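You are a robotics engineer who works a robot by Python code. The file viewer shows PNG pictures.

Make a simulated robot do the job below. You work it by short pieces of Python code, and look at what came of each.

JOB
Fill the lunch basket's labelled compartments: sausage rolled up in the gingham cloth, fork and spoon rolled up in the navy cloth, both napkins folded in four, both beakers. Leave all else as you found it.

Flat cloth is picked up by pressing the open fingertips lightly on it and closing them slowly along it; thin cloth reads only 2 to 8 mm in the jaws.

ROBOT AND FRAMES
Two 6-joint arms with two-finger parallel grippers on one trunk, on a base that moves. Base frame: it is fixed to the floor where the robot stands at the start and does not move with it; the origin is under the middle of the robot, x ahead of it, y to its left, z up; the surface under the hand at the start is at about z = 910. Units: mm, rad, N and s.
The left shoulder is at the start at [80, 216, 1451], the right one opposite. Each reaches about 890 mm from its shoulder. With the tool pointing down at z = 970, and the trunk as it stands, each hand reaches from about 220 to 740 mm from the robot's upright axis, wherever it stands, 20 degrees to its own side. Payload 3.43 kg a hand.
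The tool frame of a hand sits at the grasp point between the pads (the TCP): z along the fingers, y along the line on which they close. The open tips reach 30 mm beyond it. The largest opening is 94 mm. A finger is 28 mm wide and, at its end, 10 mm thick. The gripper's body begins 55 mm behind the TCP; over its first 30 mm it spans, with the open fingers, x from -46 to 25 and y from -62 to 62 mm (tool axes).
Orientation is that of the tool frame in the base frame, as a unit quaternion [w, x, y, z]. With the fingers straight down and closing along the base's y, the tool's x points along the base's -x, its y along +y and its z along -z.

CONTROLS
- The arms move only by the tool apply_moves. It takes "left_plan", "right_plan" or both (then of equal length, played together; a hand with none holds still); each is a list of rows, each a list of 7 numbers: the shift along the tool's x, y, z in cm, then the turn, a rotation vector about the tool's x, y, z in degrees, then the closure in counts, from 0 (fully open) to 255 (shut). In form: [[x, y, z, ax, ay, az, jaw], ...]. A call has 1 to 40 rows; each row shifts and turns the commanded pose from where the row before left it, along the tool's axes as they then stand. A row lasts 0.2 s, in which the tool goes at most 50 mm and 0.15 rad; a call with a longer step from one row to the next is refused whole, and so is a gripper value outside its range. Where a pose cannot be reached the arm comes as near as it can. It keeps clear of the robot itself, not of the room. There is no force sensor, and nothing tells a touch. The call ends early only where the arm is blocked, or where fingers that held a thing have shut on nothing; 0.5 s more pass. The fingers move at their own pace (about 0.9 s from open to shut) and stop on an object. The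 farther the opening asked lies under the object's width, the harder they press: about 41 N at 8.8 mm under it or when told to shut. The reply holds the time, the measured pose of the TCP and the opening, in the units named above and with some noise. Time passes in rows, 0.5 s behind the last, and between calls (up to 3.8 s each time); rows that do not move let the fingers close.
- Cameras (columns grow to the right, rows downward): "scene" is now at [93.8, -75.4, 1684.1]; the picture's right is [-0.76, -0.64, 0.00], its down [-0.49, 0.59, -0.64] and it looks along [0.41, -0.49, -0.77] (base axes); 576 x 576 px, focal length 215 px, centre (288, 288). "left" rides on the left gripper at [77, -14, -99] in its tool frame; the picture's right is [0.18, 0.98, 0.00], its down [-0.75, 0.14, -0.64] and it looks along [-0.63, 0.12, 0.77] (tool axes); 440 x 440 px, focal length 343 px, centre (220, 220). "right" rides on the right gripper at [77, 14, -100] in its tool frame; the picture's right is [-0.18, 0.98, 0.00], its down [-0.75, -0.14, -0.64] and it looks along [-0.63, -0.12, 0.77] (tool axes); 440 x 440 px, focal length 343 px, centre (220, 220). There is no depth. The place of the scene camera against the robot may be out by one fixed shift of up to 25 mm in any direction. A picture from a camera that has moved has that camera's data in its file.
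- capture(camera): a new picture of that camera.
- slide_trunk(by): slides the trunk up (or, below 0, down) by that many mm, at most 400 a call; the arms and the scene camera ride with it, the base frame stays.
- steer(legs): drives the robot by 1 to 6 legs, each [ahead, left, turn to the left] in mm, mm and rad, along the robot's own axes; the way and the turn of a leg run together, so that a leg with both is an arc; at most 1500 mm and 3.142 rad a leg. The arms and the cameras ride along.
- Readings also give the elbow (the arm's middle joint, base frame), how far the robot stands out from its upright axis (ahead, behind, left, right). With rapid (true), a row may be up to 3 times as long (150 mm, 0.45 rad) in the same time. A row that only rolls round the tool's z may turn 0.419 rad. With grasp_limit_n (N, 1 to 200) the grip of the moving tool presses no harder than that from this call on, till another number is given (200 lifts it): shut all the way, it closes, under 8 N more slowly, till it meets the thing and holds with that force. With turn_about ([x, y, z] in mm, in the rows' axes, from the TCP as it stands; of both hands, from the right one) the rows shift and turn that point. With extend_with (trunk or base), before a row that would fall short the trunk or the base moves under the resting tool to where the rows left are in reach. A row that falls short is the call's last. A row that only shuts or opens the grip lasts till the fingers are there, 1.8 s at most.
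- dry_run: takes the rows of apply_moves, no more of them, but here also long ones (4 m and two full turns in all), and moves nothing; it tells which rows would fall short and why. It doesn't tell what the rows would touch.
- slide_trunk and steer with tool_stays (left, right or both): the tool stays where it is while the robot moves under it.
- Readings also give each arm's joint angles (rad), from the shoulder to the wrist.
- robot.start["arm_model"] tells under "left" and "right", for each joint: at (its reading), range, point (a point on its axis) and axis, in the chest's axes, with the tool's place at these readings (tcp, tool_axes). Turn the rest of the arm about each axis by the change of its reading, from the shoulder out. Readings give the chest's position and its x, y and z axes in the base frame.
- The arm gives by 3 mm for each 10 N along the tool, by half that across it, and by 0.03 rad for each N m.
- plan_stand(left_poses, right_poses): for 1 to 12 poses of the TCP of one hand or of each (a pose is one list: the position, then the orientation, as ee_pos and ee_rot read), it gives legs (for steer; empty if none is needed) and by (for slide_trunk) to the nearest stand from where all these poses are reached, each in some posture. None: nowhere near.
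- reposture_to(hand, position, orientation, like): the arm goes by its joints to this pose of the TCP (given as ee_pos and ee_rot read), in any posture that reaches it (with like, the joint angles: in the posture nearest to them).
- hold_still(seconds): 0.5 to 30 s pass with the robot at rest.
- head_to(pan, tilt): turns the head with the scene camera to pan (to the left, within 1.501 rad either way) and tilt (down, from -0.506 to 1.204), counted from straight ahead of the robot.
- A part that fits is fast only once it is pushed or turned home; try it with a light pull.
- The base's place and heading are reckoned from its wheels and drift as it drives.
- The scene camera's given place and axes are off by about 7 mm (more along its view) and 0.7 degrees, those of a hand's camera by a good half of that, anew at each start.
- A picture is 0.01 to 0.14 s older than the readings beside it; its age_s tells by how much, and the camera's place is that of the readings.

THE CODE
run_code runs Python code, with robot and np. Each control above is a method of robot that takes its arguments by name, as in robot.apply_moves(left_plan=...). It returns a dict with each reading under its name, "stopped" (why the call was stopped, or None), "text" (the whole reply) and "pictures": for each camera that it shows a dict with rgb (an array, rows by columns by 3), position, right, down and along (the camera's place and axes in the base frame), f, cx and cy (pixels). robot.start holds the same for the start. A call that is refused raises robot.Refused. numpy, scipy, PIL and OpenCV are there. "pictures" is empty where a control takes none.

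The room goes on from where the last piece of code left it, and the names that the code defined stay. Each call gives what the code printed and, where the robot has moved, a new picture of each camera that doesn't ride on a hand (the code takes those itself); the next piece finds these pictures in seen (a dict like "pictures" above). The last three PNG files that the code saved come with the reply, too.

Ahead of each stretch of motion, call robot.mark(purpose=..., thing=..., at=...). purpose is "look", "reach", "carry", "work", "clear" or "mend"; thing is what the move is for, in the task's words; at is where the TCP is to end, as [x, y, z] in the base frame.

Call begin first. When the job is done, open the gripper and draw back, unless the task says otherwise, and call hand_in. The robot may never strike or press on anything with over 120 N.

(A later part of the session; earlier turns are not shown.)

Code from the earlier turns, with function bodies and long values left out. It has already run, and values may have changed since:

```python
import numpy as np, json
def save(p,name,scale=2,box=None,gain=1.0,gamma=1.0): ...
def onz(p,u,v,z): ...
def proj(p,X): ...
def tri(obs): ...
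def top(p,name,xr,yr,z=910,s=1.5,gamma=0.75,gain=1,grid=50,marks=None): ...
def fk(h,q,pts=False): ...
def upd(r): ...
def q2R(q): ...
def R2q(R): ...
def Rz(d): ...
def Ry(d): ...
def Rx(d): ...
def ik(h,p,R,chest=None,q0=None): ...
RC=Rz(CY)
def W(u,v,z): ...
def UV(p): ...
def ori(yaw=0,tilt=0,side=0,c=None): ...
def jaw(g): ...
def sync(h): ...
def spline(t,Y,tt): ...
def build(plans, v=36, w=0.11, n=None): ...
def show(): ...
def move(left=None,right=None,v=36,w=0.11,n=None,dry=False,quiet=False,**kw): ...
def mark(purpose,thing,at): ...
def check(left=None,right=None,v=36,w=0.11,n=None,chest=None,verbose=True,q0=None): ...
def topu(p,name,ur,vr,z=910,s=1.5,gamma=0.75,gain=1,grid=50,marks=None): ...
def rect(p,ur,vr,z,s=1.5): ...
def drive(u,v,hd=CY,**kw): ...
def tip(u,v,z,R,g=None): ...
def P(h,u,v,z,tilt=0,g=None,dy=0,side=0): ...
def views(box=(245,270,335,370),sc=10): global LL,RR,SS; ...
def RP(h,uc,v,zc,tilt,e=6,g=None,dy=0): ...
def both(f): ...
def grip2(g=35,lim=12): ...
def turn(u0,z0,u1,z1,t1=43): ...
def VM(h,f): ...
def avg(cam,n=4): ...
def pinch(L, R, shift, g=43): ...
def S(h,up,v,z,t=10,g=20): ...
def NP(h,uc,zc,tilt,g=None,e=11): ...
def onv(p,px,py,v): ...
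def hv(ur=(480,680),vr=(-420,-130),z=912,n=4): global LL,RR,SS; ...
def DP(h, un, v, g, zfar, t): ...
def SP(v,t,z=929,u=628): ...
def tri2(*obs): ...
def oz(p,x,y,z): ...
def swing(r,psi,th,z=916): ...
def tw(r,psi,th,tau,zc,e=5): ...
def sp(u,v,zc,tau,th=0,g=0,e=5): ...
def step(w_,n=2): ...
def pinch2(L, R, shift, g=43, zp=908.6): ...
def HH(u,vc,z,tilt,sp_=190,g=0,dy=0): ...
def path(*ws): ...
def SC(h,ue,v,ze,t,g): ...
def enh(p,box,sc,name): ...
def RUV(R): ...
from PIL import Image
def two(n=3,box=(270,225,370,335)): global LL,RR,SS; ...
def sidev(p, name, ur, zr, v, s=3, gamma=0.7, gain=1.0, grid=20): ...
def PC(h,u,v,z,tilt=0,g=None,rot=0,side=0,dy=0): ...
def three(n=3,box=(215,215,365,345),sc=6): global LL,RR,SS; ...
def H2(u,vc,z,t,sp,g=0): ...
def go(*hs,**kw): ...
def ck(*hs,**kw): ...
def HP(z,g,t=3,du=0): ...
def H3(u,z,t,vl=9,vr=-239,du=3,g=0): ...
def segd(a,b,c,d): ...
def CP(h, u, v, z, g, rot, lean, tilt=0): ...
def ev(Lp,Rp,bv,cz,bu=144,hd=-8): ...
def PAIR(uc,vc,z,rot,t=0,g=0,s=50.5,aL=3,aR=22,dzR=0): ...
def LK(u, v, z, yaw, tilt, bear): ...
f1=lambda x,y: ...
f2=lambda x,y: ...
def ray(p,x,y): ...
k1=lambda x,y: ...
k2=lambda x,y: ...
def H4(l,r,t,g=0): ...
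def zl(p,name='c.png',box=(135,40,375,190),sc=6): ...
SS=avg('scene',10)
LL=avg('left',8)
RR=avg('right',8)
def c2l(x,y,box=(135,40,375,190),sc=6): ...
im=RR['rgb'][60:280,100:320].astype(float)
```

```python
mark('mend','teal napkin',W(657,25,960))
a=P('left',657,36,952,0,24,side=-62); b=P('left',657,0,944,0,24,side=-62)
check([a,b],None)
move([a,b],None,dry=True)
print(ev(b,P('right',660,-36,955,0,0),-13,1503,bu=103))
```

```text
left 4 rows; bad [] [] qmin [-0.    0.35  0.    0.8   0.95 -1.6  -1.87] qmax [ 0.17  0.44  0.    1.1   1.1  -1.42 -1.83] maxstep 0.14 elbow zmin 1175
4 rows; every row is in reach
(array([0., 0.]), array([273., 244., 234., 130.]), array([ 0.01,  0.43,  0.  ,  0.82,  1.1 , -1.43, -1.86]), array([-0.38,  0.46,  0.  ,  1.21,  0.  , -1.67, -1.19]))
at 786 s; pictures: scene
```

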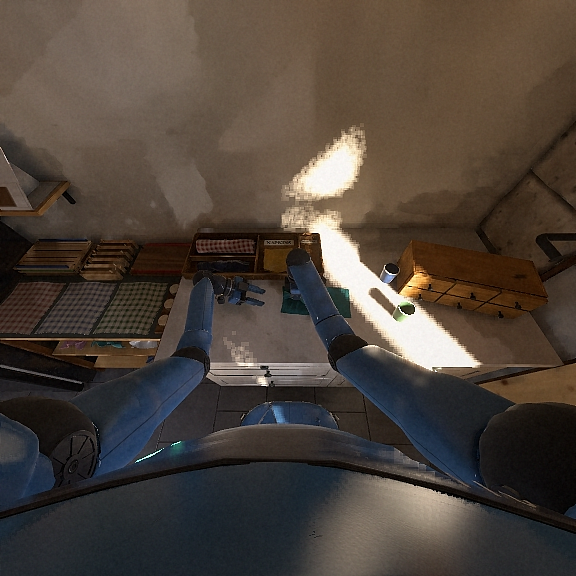

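```python
a=P('left',657,38,953,0,24,side=-55)
move([a],None,v=18)
LL2=avg('left',6); zl(LL2,'c.png',box=(120,40,360,220),sc=5)
SS=avg('scene',8); save(SS,'a.png',14,box=(255,275,325,325),gamma=0.6,gain=1.4)
print(UV(LL2['position']))
```

```text
4 rows t= 786.9
left uvz [656.9  64.1 970.1] err [-0.1  1.6 -0.1] rot err [ 0.   0.1 -0. ] gap 23.7 q [ 0.05  0.39  0.    0.99  0.96 -1.51 -1.75]
right uvz [659.9 -35.9 985.3] err [-0.1  0.1  0.3] rot err [-0.2  0.2 -0. ] gap 2.2 q [-0.37  0.46  0.    1.2  -0.   -1.67 -1.19]
[644.86217305 188.09468673 966.40608932]
at 787 s; pictures: scene, c.png, a.png
```

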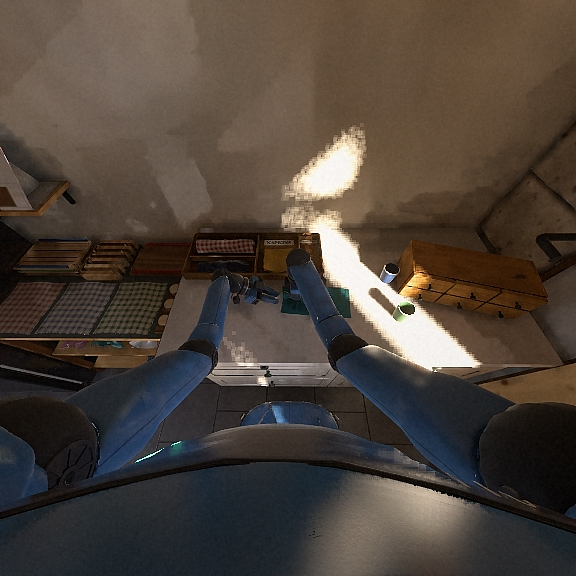

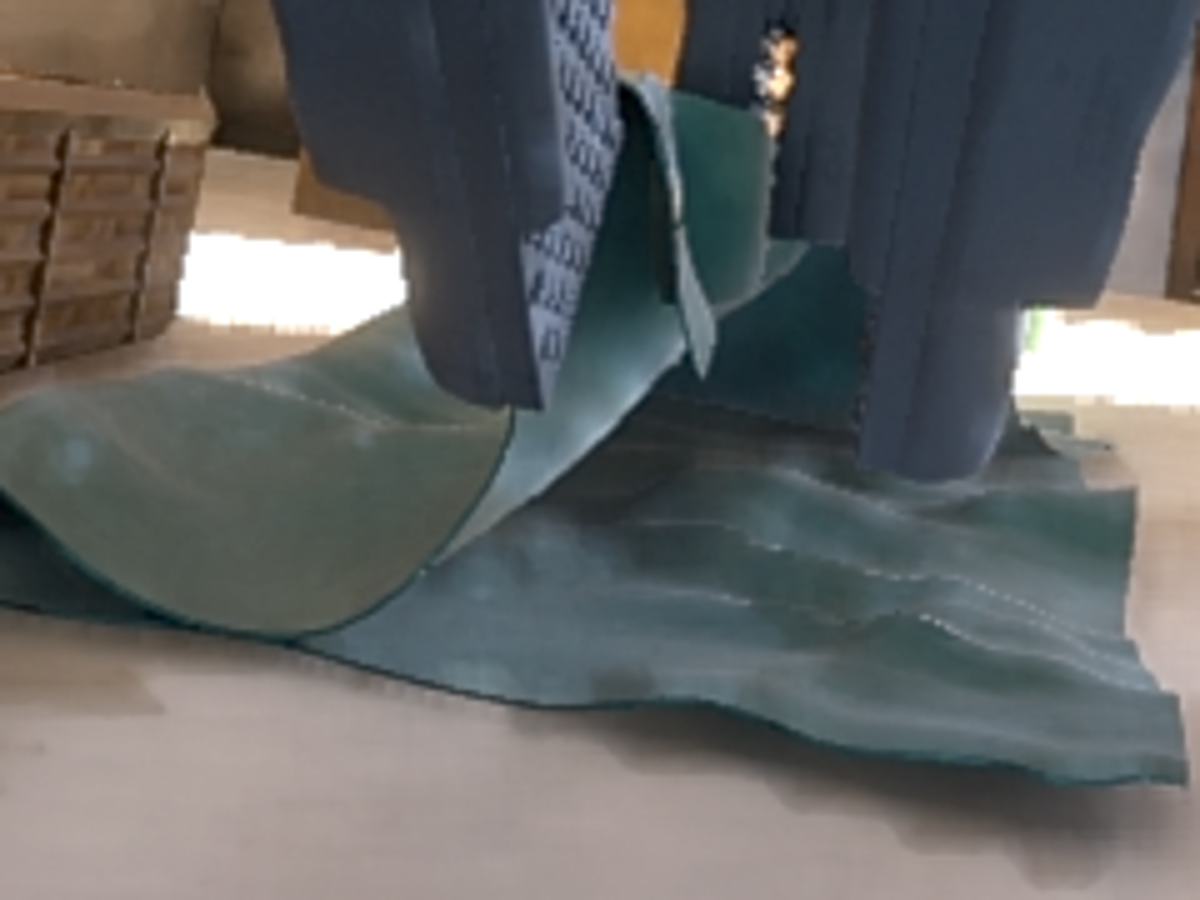

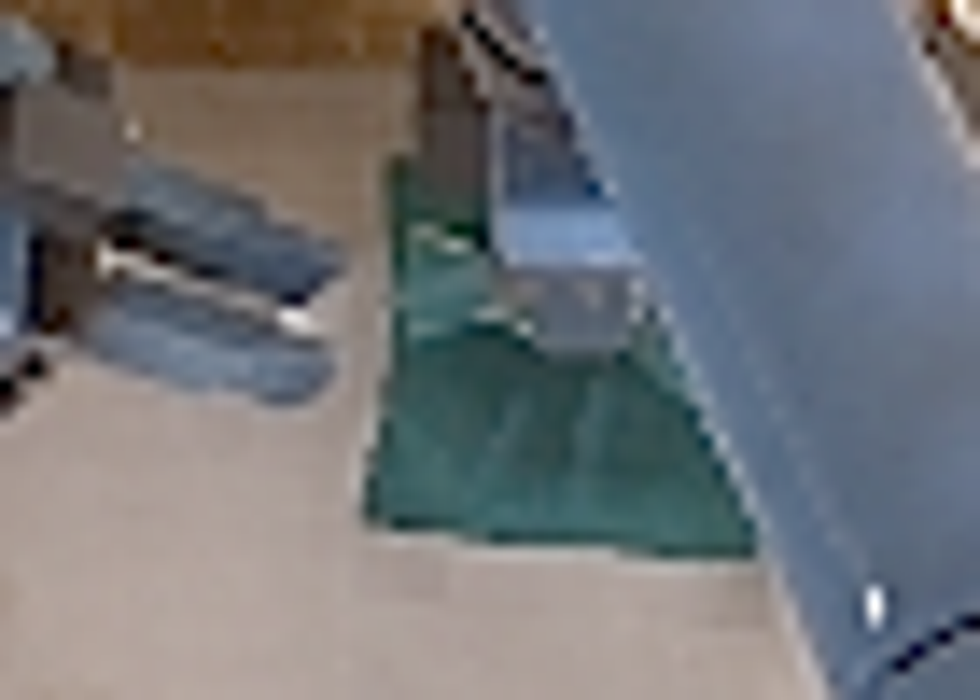

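```python
x1,y1=c2l(930,318); x2,y2=c2l(703,378,(120,40,360,220),5)
print(tri2((LL,x1,y1),(LL2,x2,y2)), onv(LL2,x2,y2,12))
x1,y1=c2l(845,45); x2,y2=c2l(635,78,(120,40,360,220),5)
print(tri2((LL,x1,y1),(LL2,x2,y2)), onv(LL2,x2,y2,12))
mark('mend','teal napkin',W(658,20,962))
move([P('left',658,18,946,0,24,side=-55),P('left',658,-5,944,0,24,side=-55)],None,v=9)
LL3=avg('left',6); zl(LL3,'c.png',box=(120,40,360,220),sc=5)
SS=avg('scene',8); save(SS,'a.png',14,box=(255,275,325,325),gamma=0.6,gain=1.4)
```

```text
(array([660.5,  -3. , 939.7]), array([0.1, 0.1])) [659.32002561  12.         941.7973438 ]
(array([ 6.729e+02, -1.000e-01,  9.711e+02]), array([0.1, 0.1])) [671.00575526  12.         970.81639905]
6 rows t= 788.4
left uvz [657.6  21.1 961.4] err [-0.4  1.5  0.2] rot err [ 0.   0.  -0.2] gap 23.7 q [-0.04  0.4   0.    0.95  0.98 -1.42 -1.74]
right uvz [659.9 -36.  985.3] err [-0.1 -0.   0.3] rot err [-0.2  0.2 -0. ] gap 2.2 q [-0.37  0.46  0.    1.2  -0.   -1.67 -1.19]
at 788 s; pictures: scene, c.png, a.png
```

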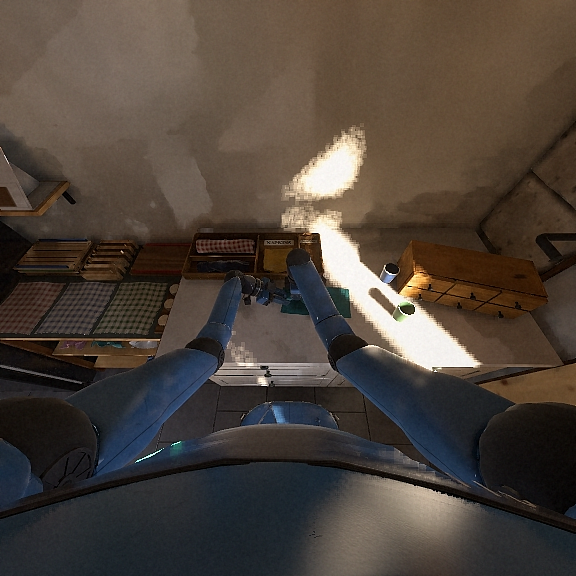

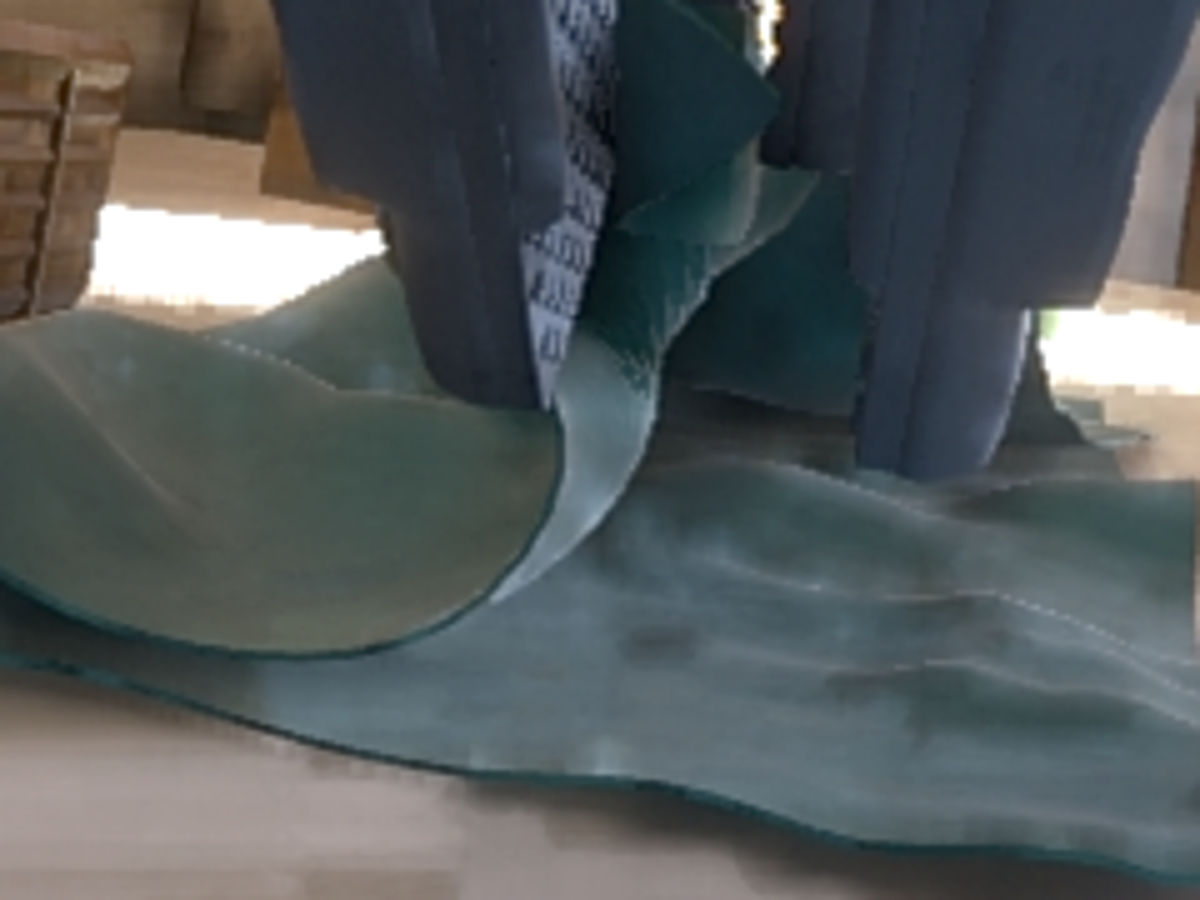

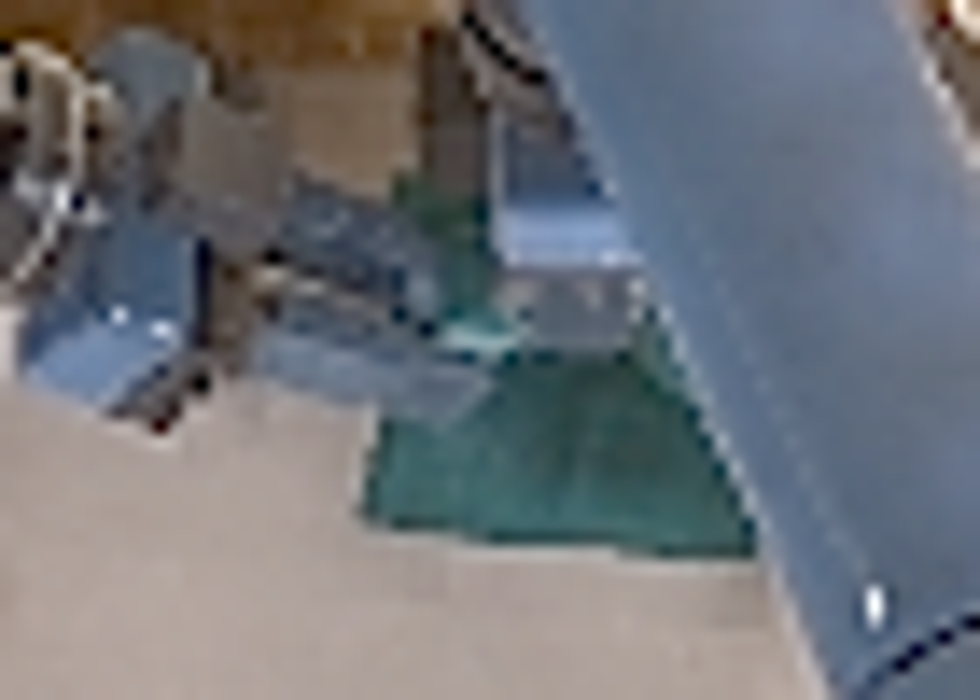

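```python
zl(LL3,'c.png',box=(120,90,330,300),sc=5)
RR=avg('right',6)
im=RR['rgb'][40:300,80:340].astype(float)
Image.fromarray((255*np.clip(im/255*1.6,0,1)**0.75).astype(np.uint8)).resize((1040,1040),Image.BICUBIC).save('b.png')
x2,y2=c2l(778,105,(120,40,360,220),5)
print([onv(LL3,x2,y2,v).round(1) for v in (15,5,-5,-15)])
```

```text
[array([653.7,  15. , 960.7]), array([654.3,   5. , 960.9]), array([654.9,  -5. , 961.1]), array([655.5, -15. , 961.3])]
at 788 s; pictures: c.png, b.png
```

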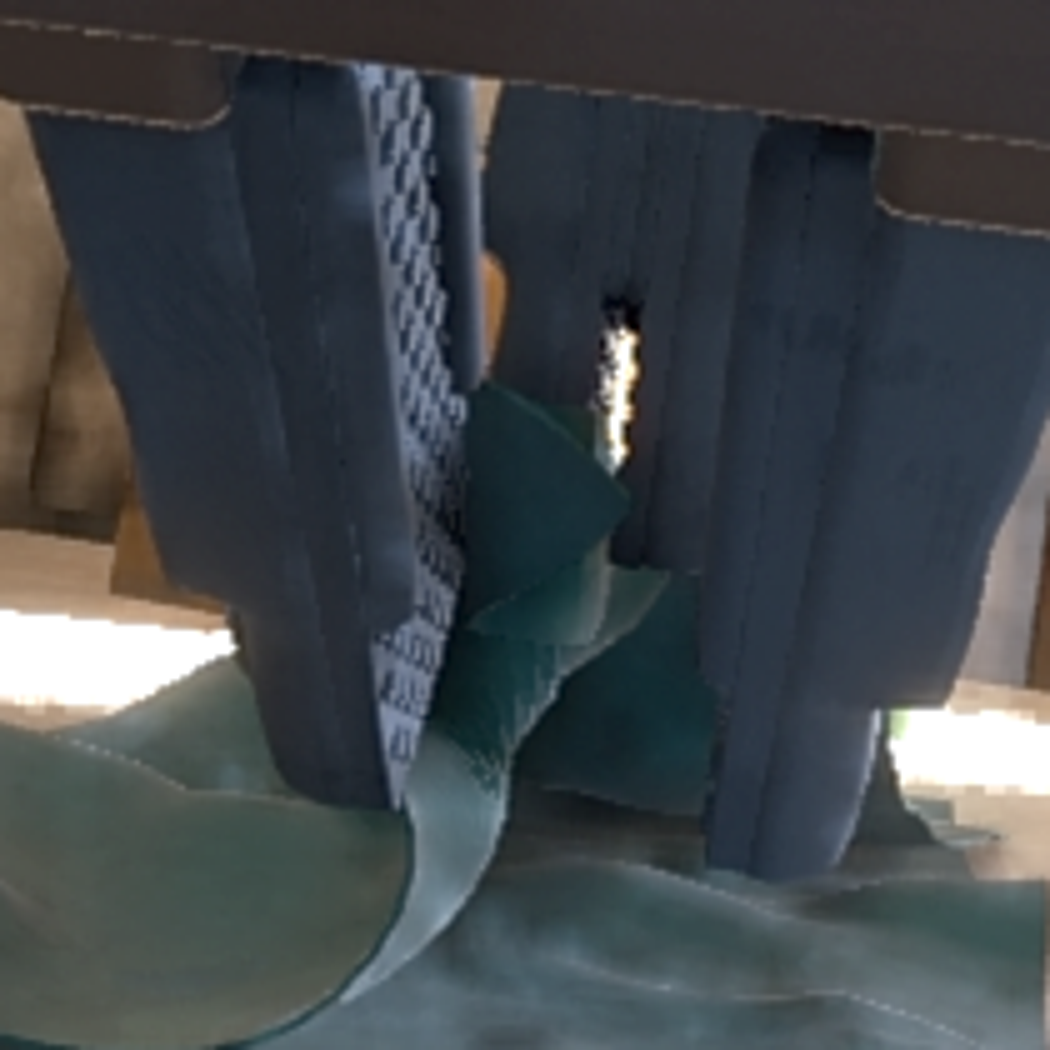

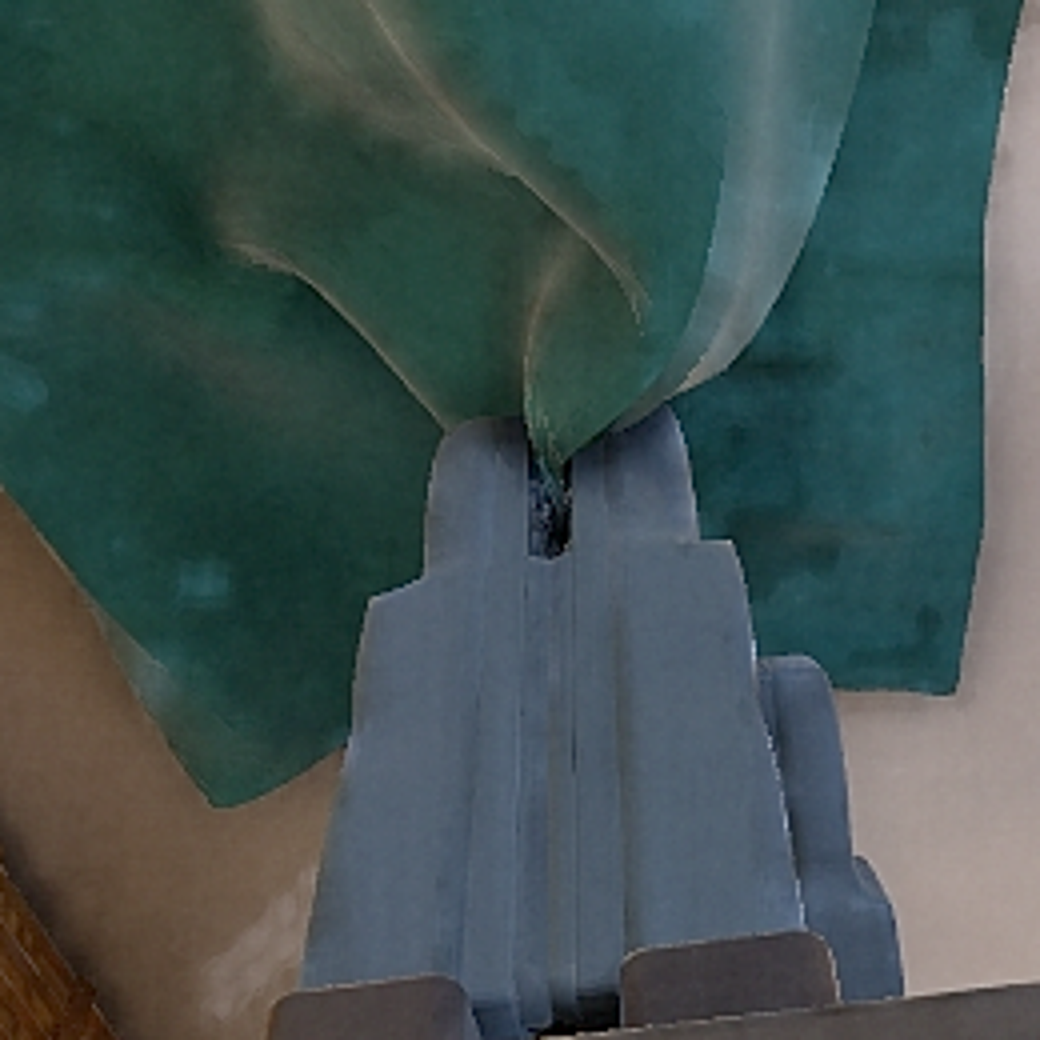

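```python
mark('mend','teal napkin',W(628,-34,978))
move([P('left',650,35,960,0,24,side=-55),P('left',630,85,965,0,50,side=-55)],[P('right',656,-36,955,0,0),P('right',628,-34,948,0,0)],v=12,n=[3,5])
three(4,(200,200,380,360),5); zl(LL,'c.png',box=(120,40,380,200),sc=5)
```

```text
9 rows t= 790.7
left uvz [629.2 111.3 982. ] err [-0.8  1.7 -0.2] rot err [-0.  -0.1  0.2] gap 50.3 q [ 0.16  0.3   0.    1.17  0.95 -1.64 -1.74]
right uvz [628.1 -33.9 978.5] err [0.1 0.1 0.5] rot err [-0.2  0.2 -0. ] gap 2.2 q [-0.4   0.37  0.    1.32 -0.   -1.7  -1.17]
at 791 s; pictures: scene, a.png, b.png, c.png
```

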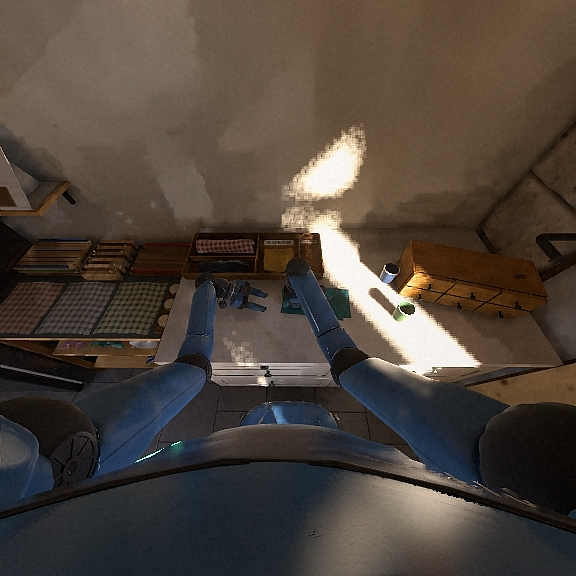

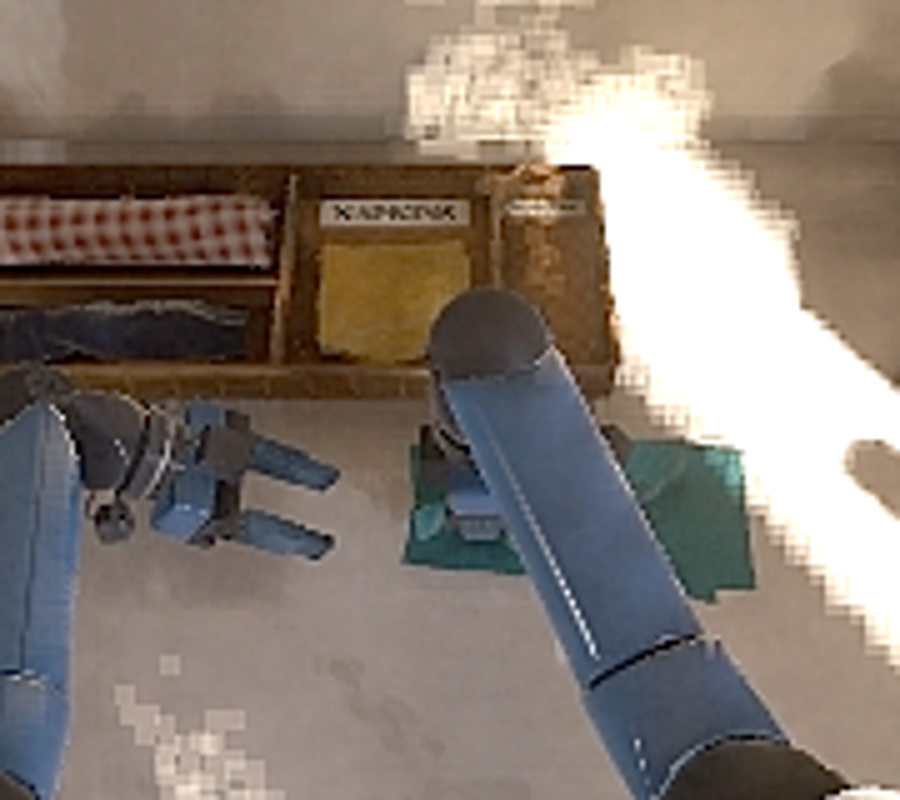

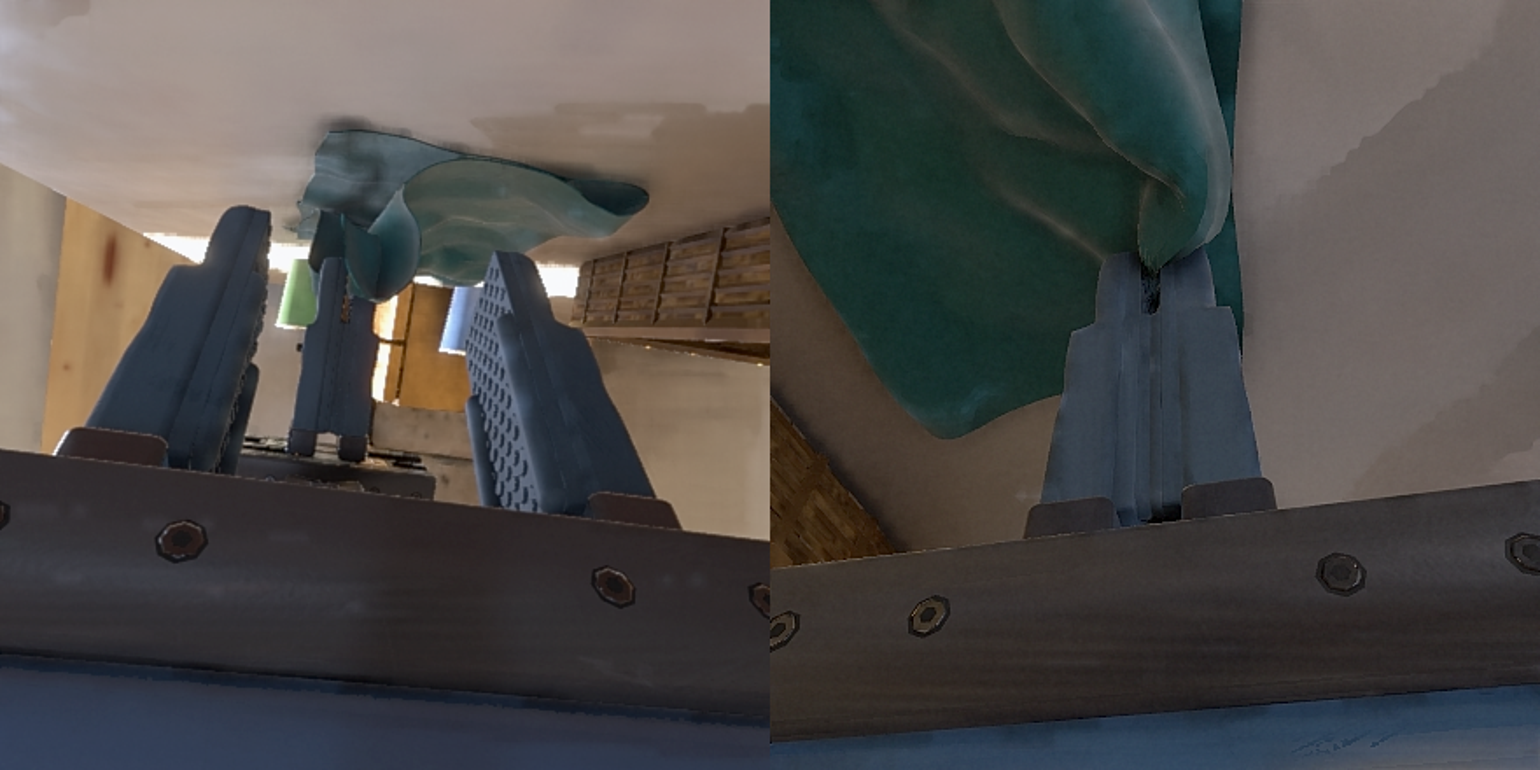

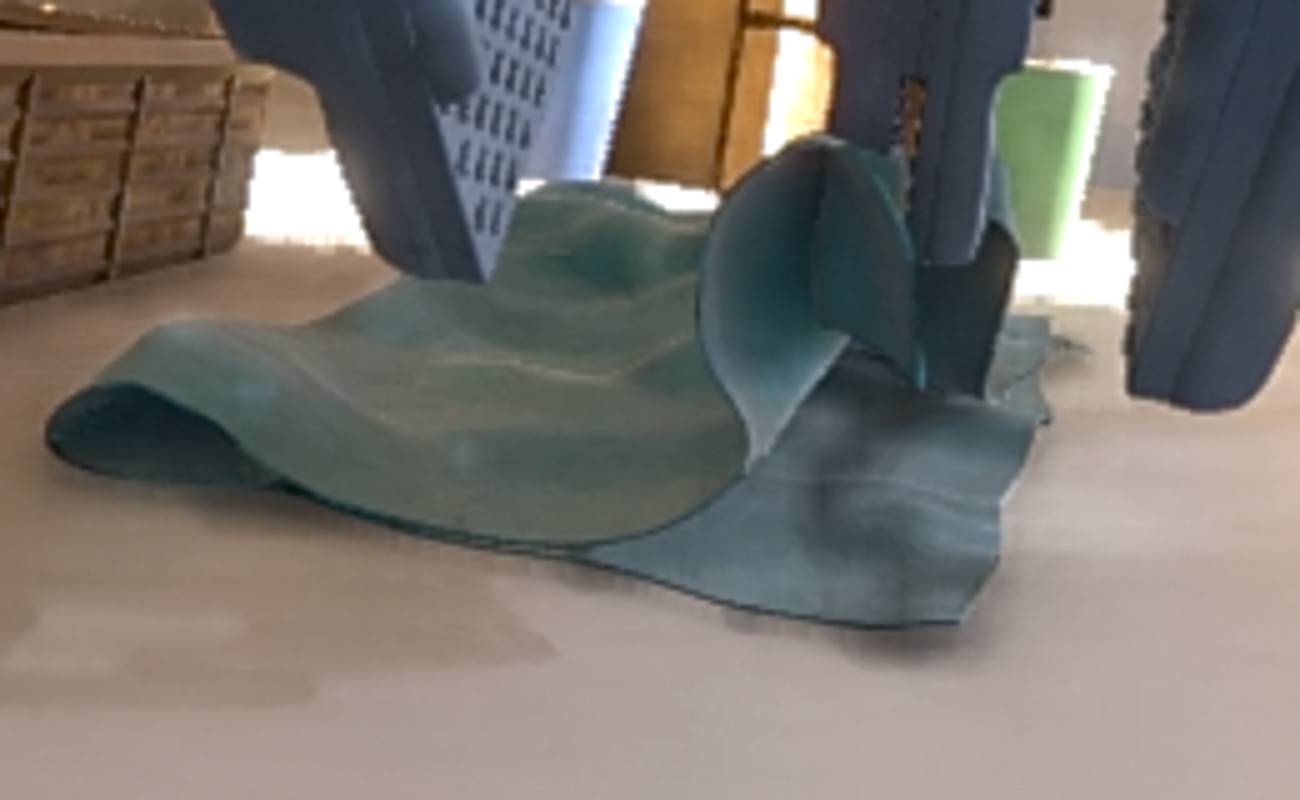

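```python
import linecache
ks=sorted([k for k in linecache.cache if k.startswith('code')],key=lambda s:int(s[4:]))
B=(120,40,380,200)
for nm,(x,y) in dict(tip=(922,388),top=(828,138),uleft=(698,300),flapmid=(900,225),mid=(748,440),root=(848,342),bl=(965,620),fl=(47,430)).items():
    xx,yy=c2l(x,y,B,5)
    print(nm,[onv(LL,xx,yy,v).round(1) for v in (25,10,0,-15)])
SS=avg('scene',10); topu(SS,'a.png',(560,780),(-300,120),z=913,s=3.2,gamma=0.6,gain=1.2,grid=20)
save(SS,'b.png',14,box=(255,275,325,325),gamma=0.6,gain=1.4)
```

```text
tip [array([618.9,  25. , 938.5]), array([619.1,  10. , 935.6]), array([619.2,   0. , 933.7]), array([619.3, -15. , 930.9])]
top [array([634.5,  25. , 966. ]), array([635.8,  10. , 965.1]), array([636.6,   0. , 964.5]), array([637.9, -15. , 963.6])]
uleft [array([647.3,  25. , 944.2]), array([649.4,  10. , 941.7]), array([650.9,   0. , 940.1]), array([653.1, -15. , 937.6])]
flapmid [array([624.3,  25. , 957.1]), array([624.9,  10. , 955.5]), array([625.2,   0. , 954.5]), array([625.8, -15. , 953. ])]
mid [array([638.7,  25. , 928.8]), array([640.2,  10. , 925.3]), array([641.3,   0. , 922.9]), array([642.8, -15. , 919.4])]
root [array([628.5,  25. , 942.3]), array([629.3,  10. , 939.7]), array([629.9,   0. , 938. ]), array([630.7, -15. , 935.4])]
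bl [array([610.1,  25. , 912.9]), array([609.6,  10. , 908.2]), array([609.3,   0. , 905.1]), array([608.8, -15. , 900.4])]
fl [array([726.7,  25. , 914.4]), array([734.5,  10. , 909.8]), array([739.7,   0. , 906.8]), array([747.6, -15. , 902.2])]
at 791 s; pictures: a.png, b.png
```

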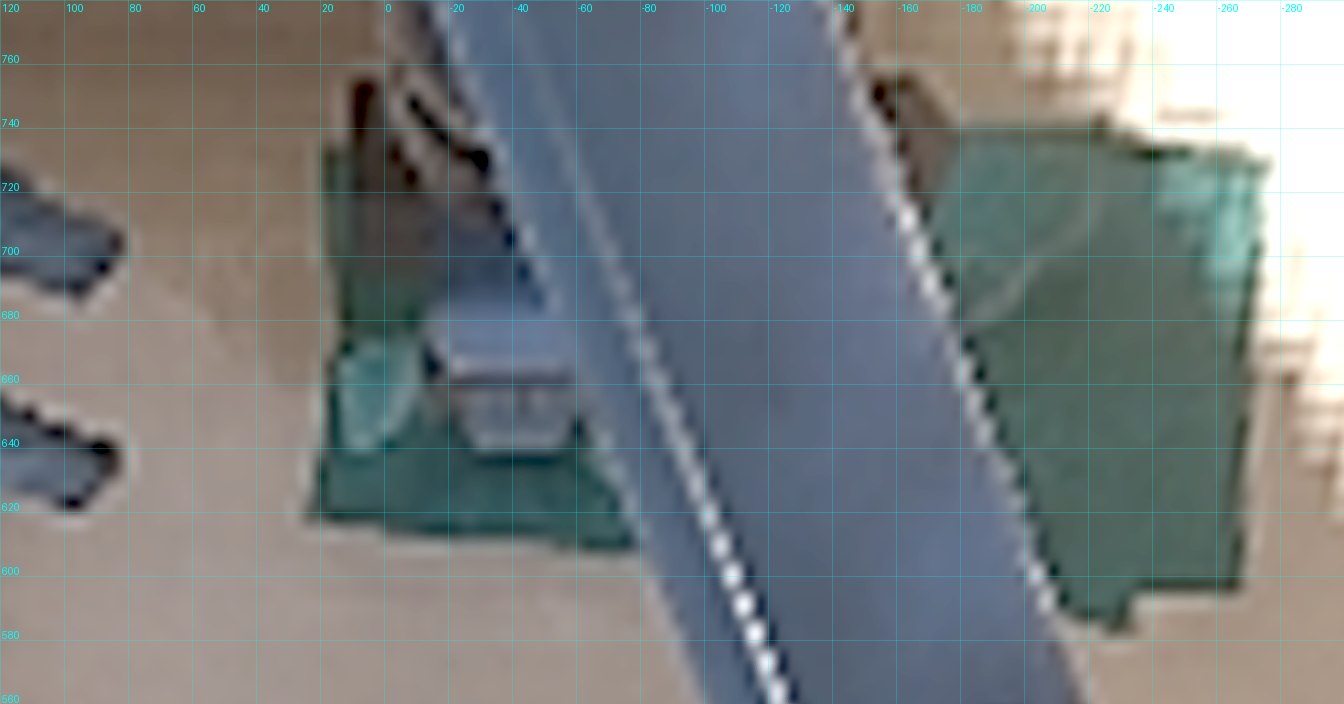

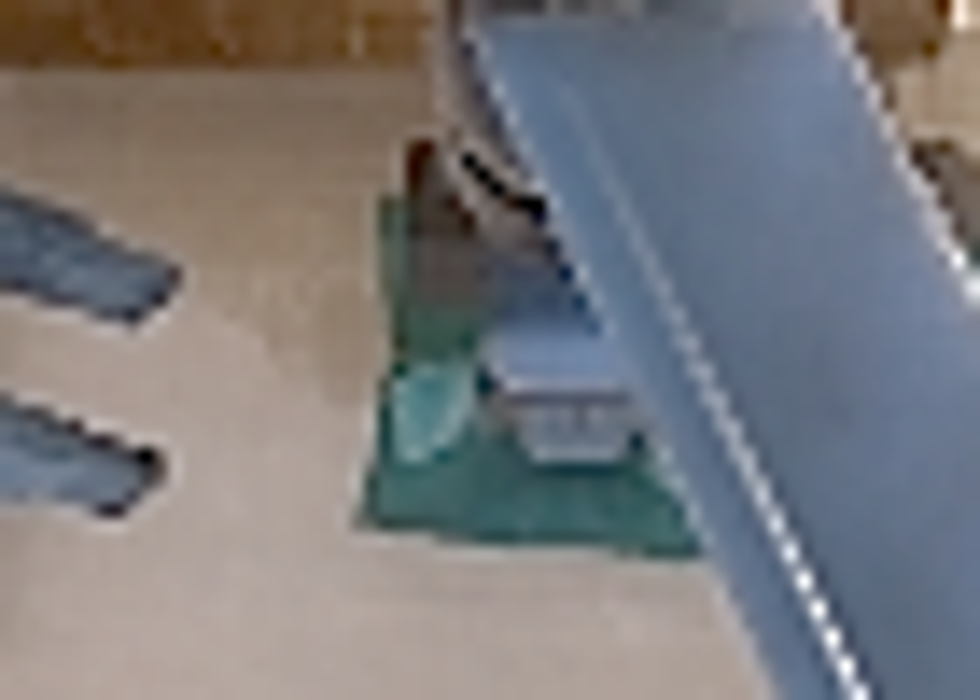

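```python
mark('mend','teal napkin',W(619,40,956))
move([P('left',619,45,944,0,24,side=-57),P('left',619,20,938,0,24,side=-57)],None,v=[20,9])
LL2=avg('left',6); zl(LL2,'c.png',box=(120,60,340,260),sc=5)
SS=avg('scene',8); save(SS,'a.png',14,box=(255,275,325,325),gamma=0.6,gain=1.4)
```

```text
6 rows t= 792.1
left uvz [618.9  46.6 954.7] err [-0.1  1.4  0.4] rot err [ 0.3 -0.1  0.1] gap 24.4 q [ 0.02  0.28  0.    1.1   1.   -1.48 -1.75]
right uvz [628.4 -34.1 978.5] err [ 0.4 -0.1  0.5] rot err [-0.2  0.2 -0. ] gap 2.2 q [-0.4   0.38  0.    1.32 -0.   -1.7  -1.17]
at 792 s; pictures: scene, c.png, a.png
```

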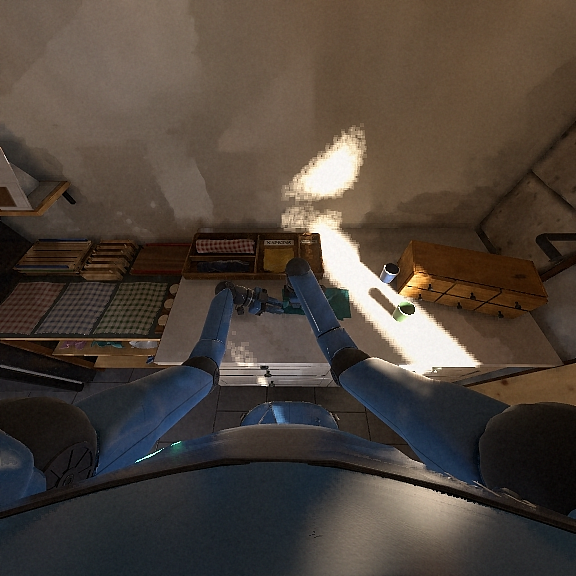

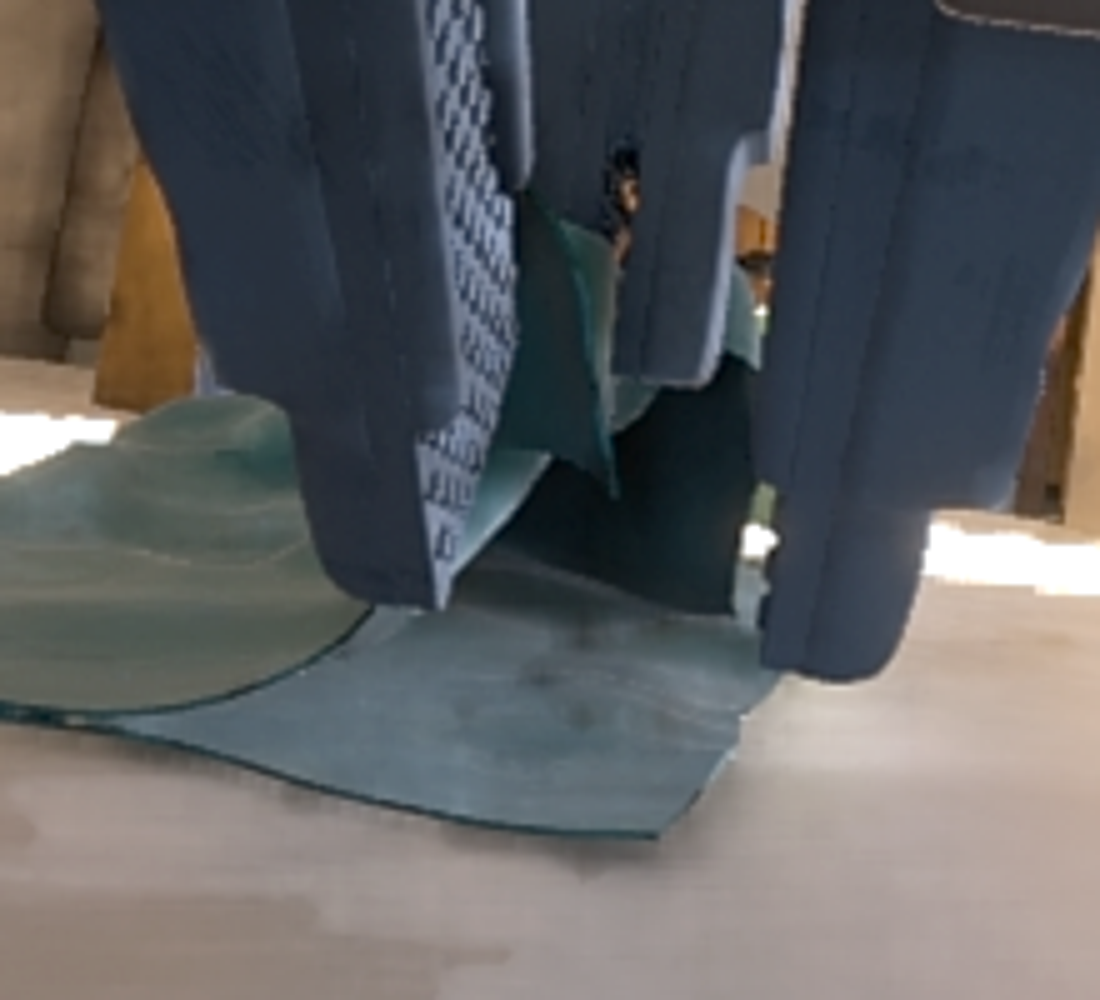

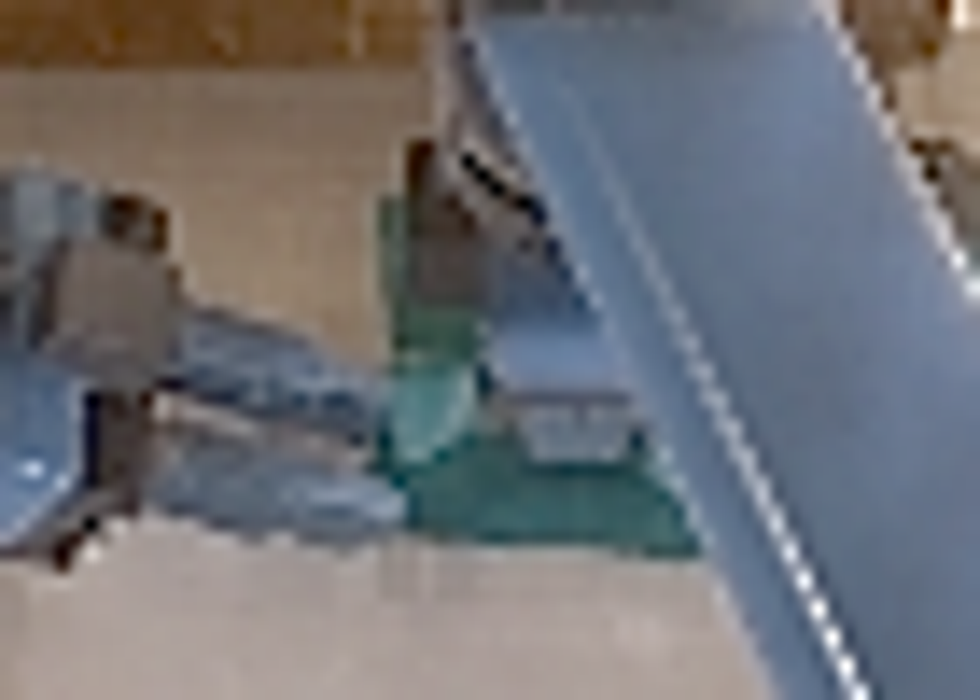

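```python
x1,y1=c2l(922,388,B,5); x2,y2=c2l(617,497,(120,60,340,260),5)
print(tri2((LL,x1,y1),(LL2,x2,y2)))
move([P('left',618,-2,936,0,24,side=-57)],None,v=7)
LL3=avg('left',6); zl(LL3,'c.png',box=(120,60,340,260),sc=5)
SS=avg('scene',8); save(SS,'a.png',14,box=(255,275,325,325),gamma=0.6,gain=1.4)
```

```text
(array([619. ,  23.2, 938.1]), array([0., 0.]))
4 rows t= 793.2
left uvz [617.5  25.3 952.8] err [-0.5  2.1  0.5] rot err [ 0.3 -0.1  0.1] gap 24.4 q [-0.03  0.27  0.    1.1   1.   -1.44 -1.73]
right uvz [628.3 -34.  978.5] err [0.3 0.  0.5] rot err [-0.2  0.2 -0. ] gap 2.2 q [-0.4   0.38  0.    1.32 -0.   -1.7  -1.17]
at 793 s; pictures: scene, c.png, a.png
```

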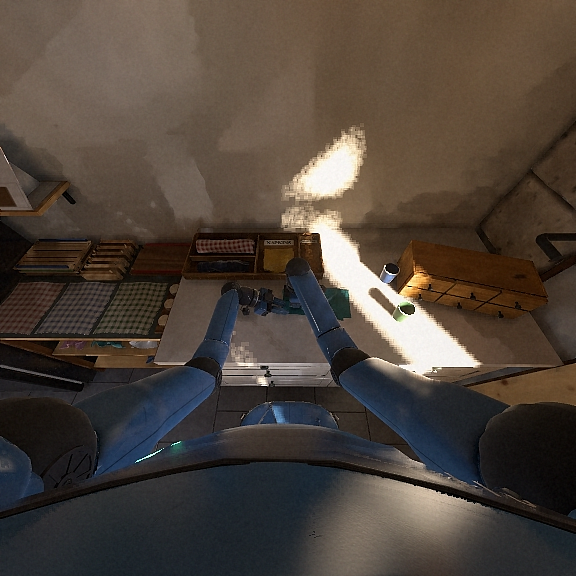

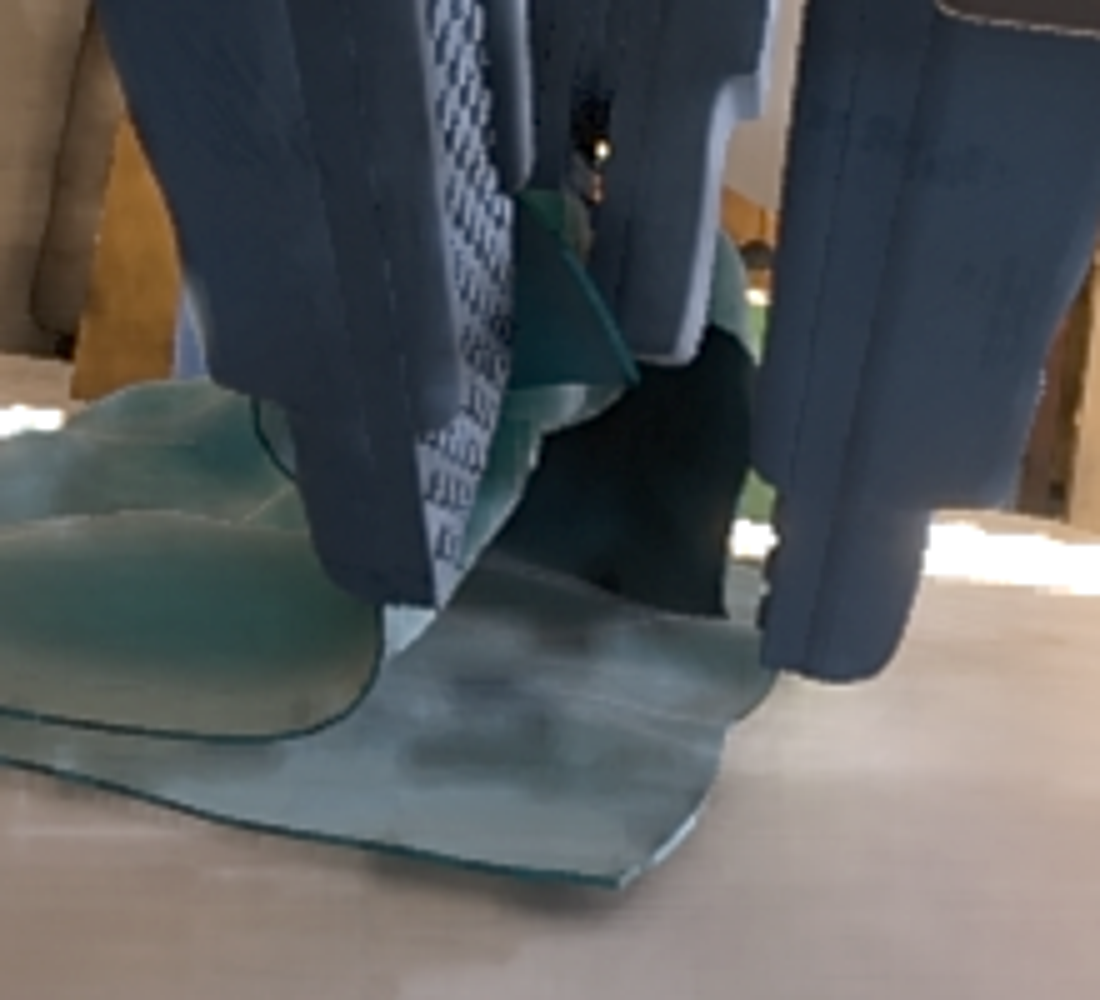

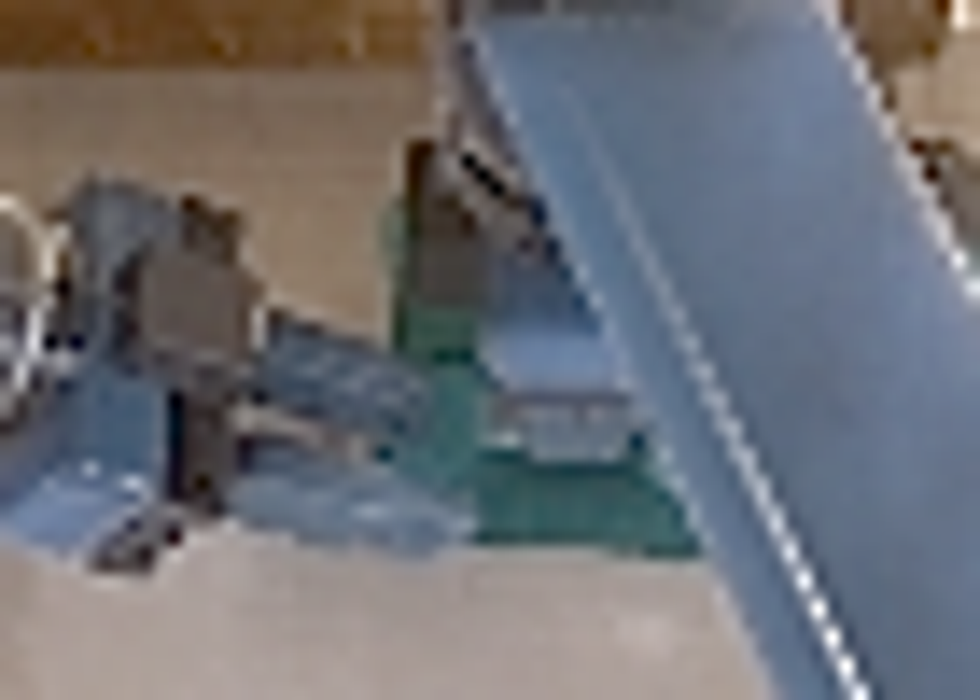

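```python
move([P('left',620,-3,937,0,0,side=-57)],None,n=[6],grasp_limit_n=200)
LL3=avg('left',6); zl(LL3,'c.png',box=(120,60,340,260),sc=5)
SS=avg('scene',8); save(SS,'a.png',14,box=(255,275,325,325),gamma=0.6,gain=1.4)
```

```text
6 rows t= 796.5
left uvz [619.9  23.9 953.5] err [-0.1  1.7  0.2] rot err [0.2 0.1 0.3] gap 1.5 q [-0.03  0.28  0.    1.09  1.   -1.44 -1.72]
right uvz [628.2 -34.  978.4] err [0.2 0.  0.4] rot err [-0.2  0.2  0.1] gap 2.2 q [-0.4   0.37  0.    1.32 -0.   -1.7  -1.17]
at 797 s; pictures: scene, c.png, a.png
```

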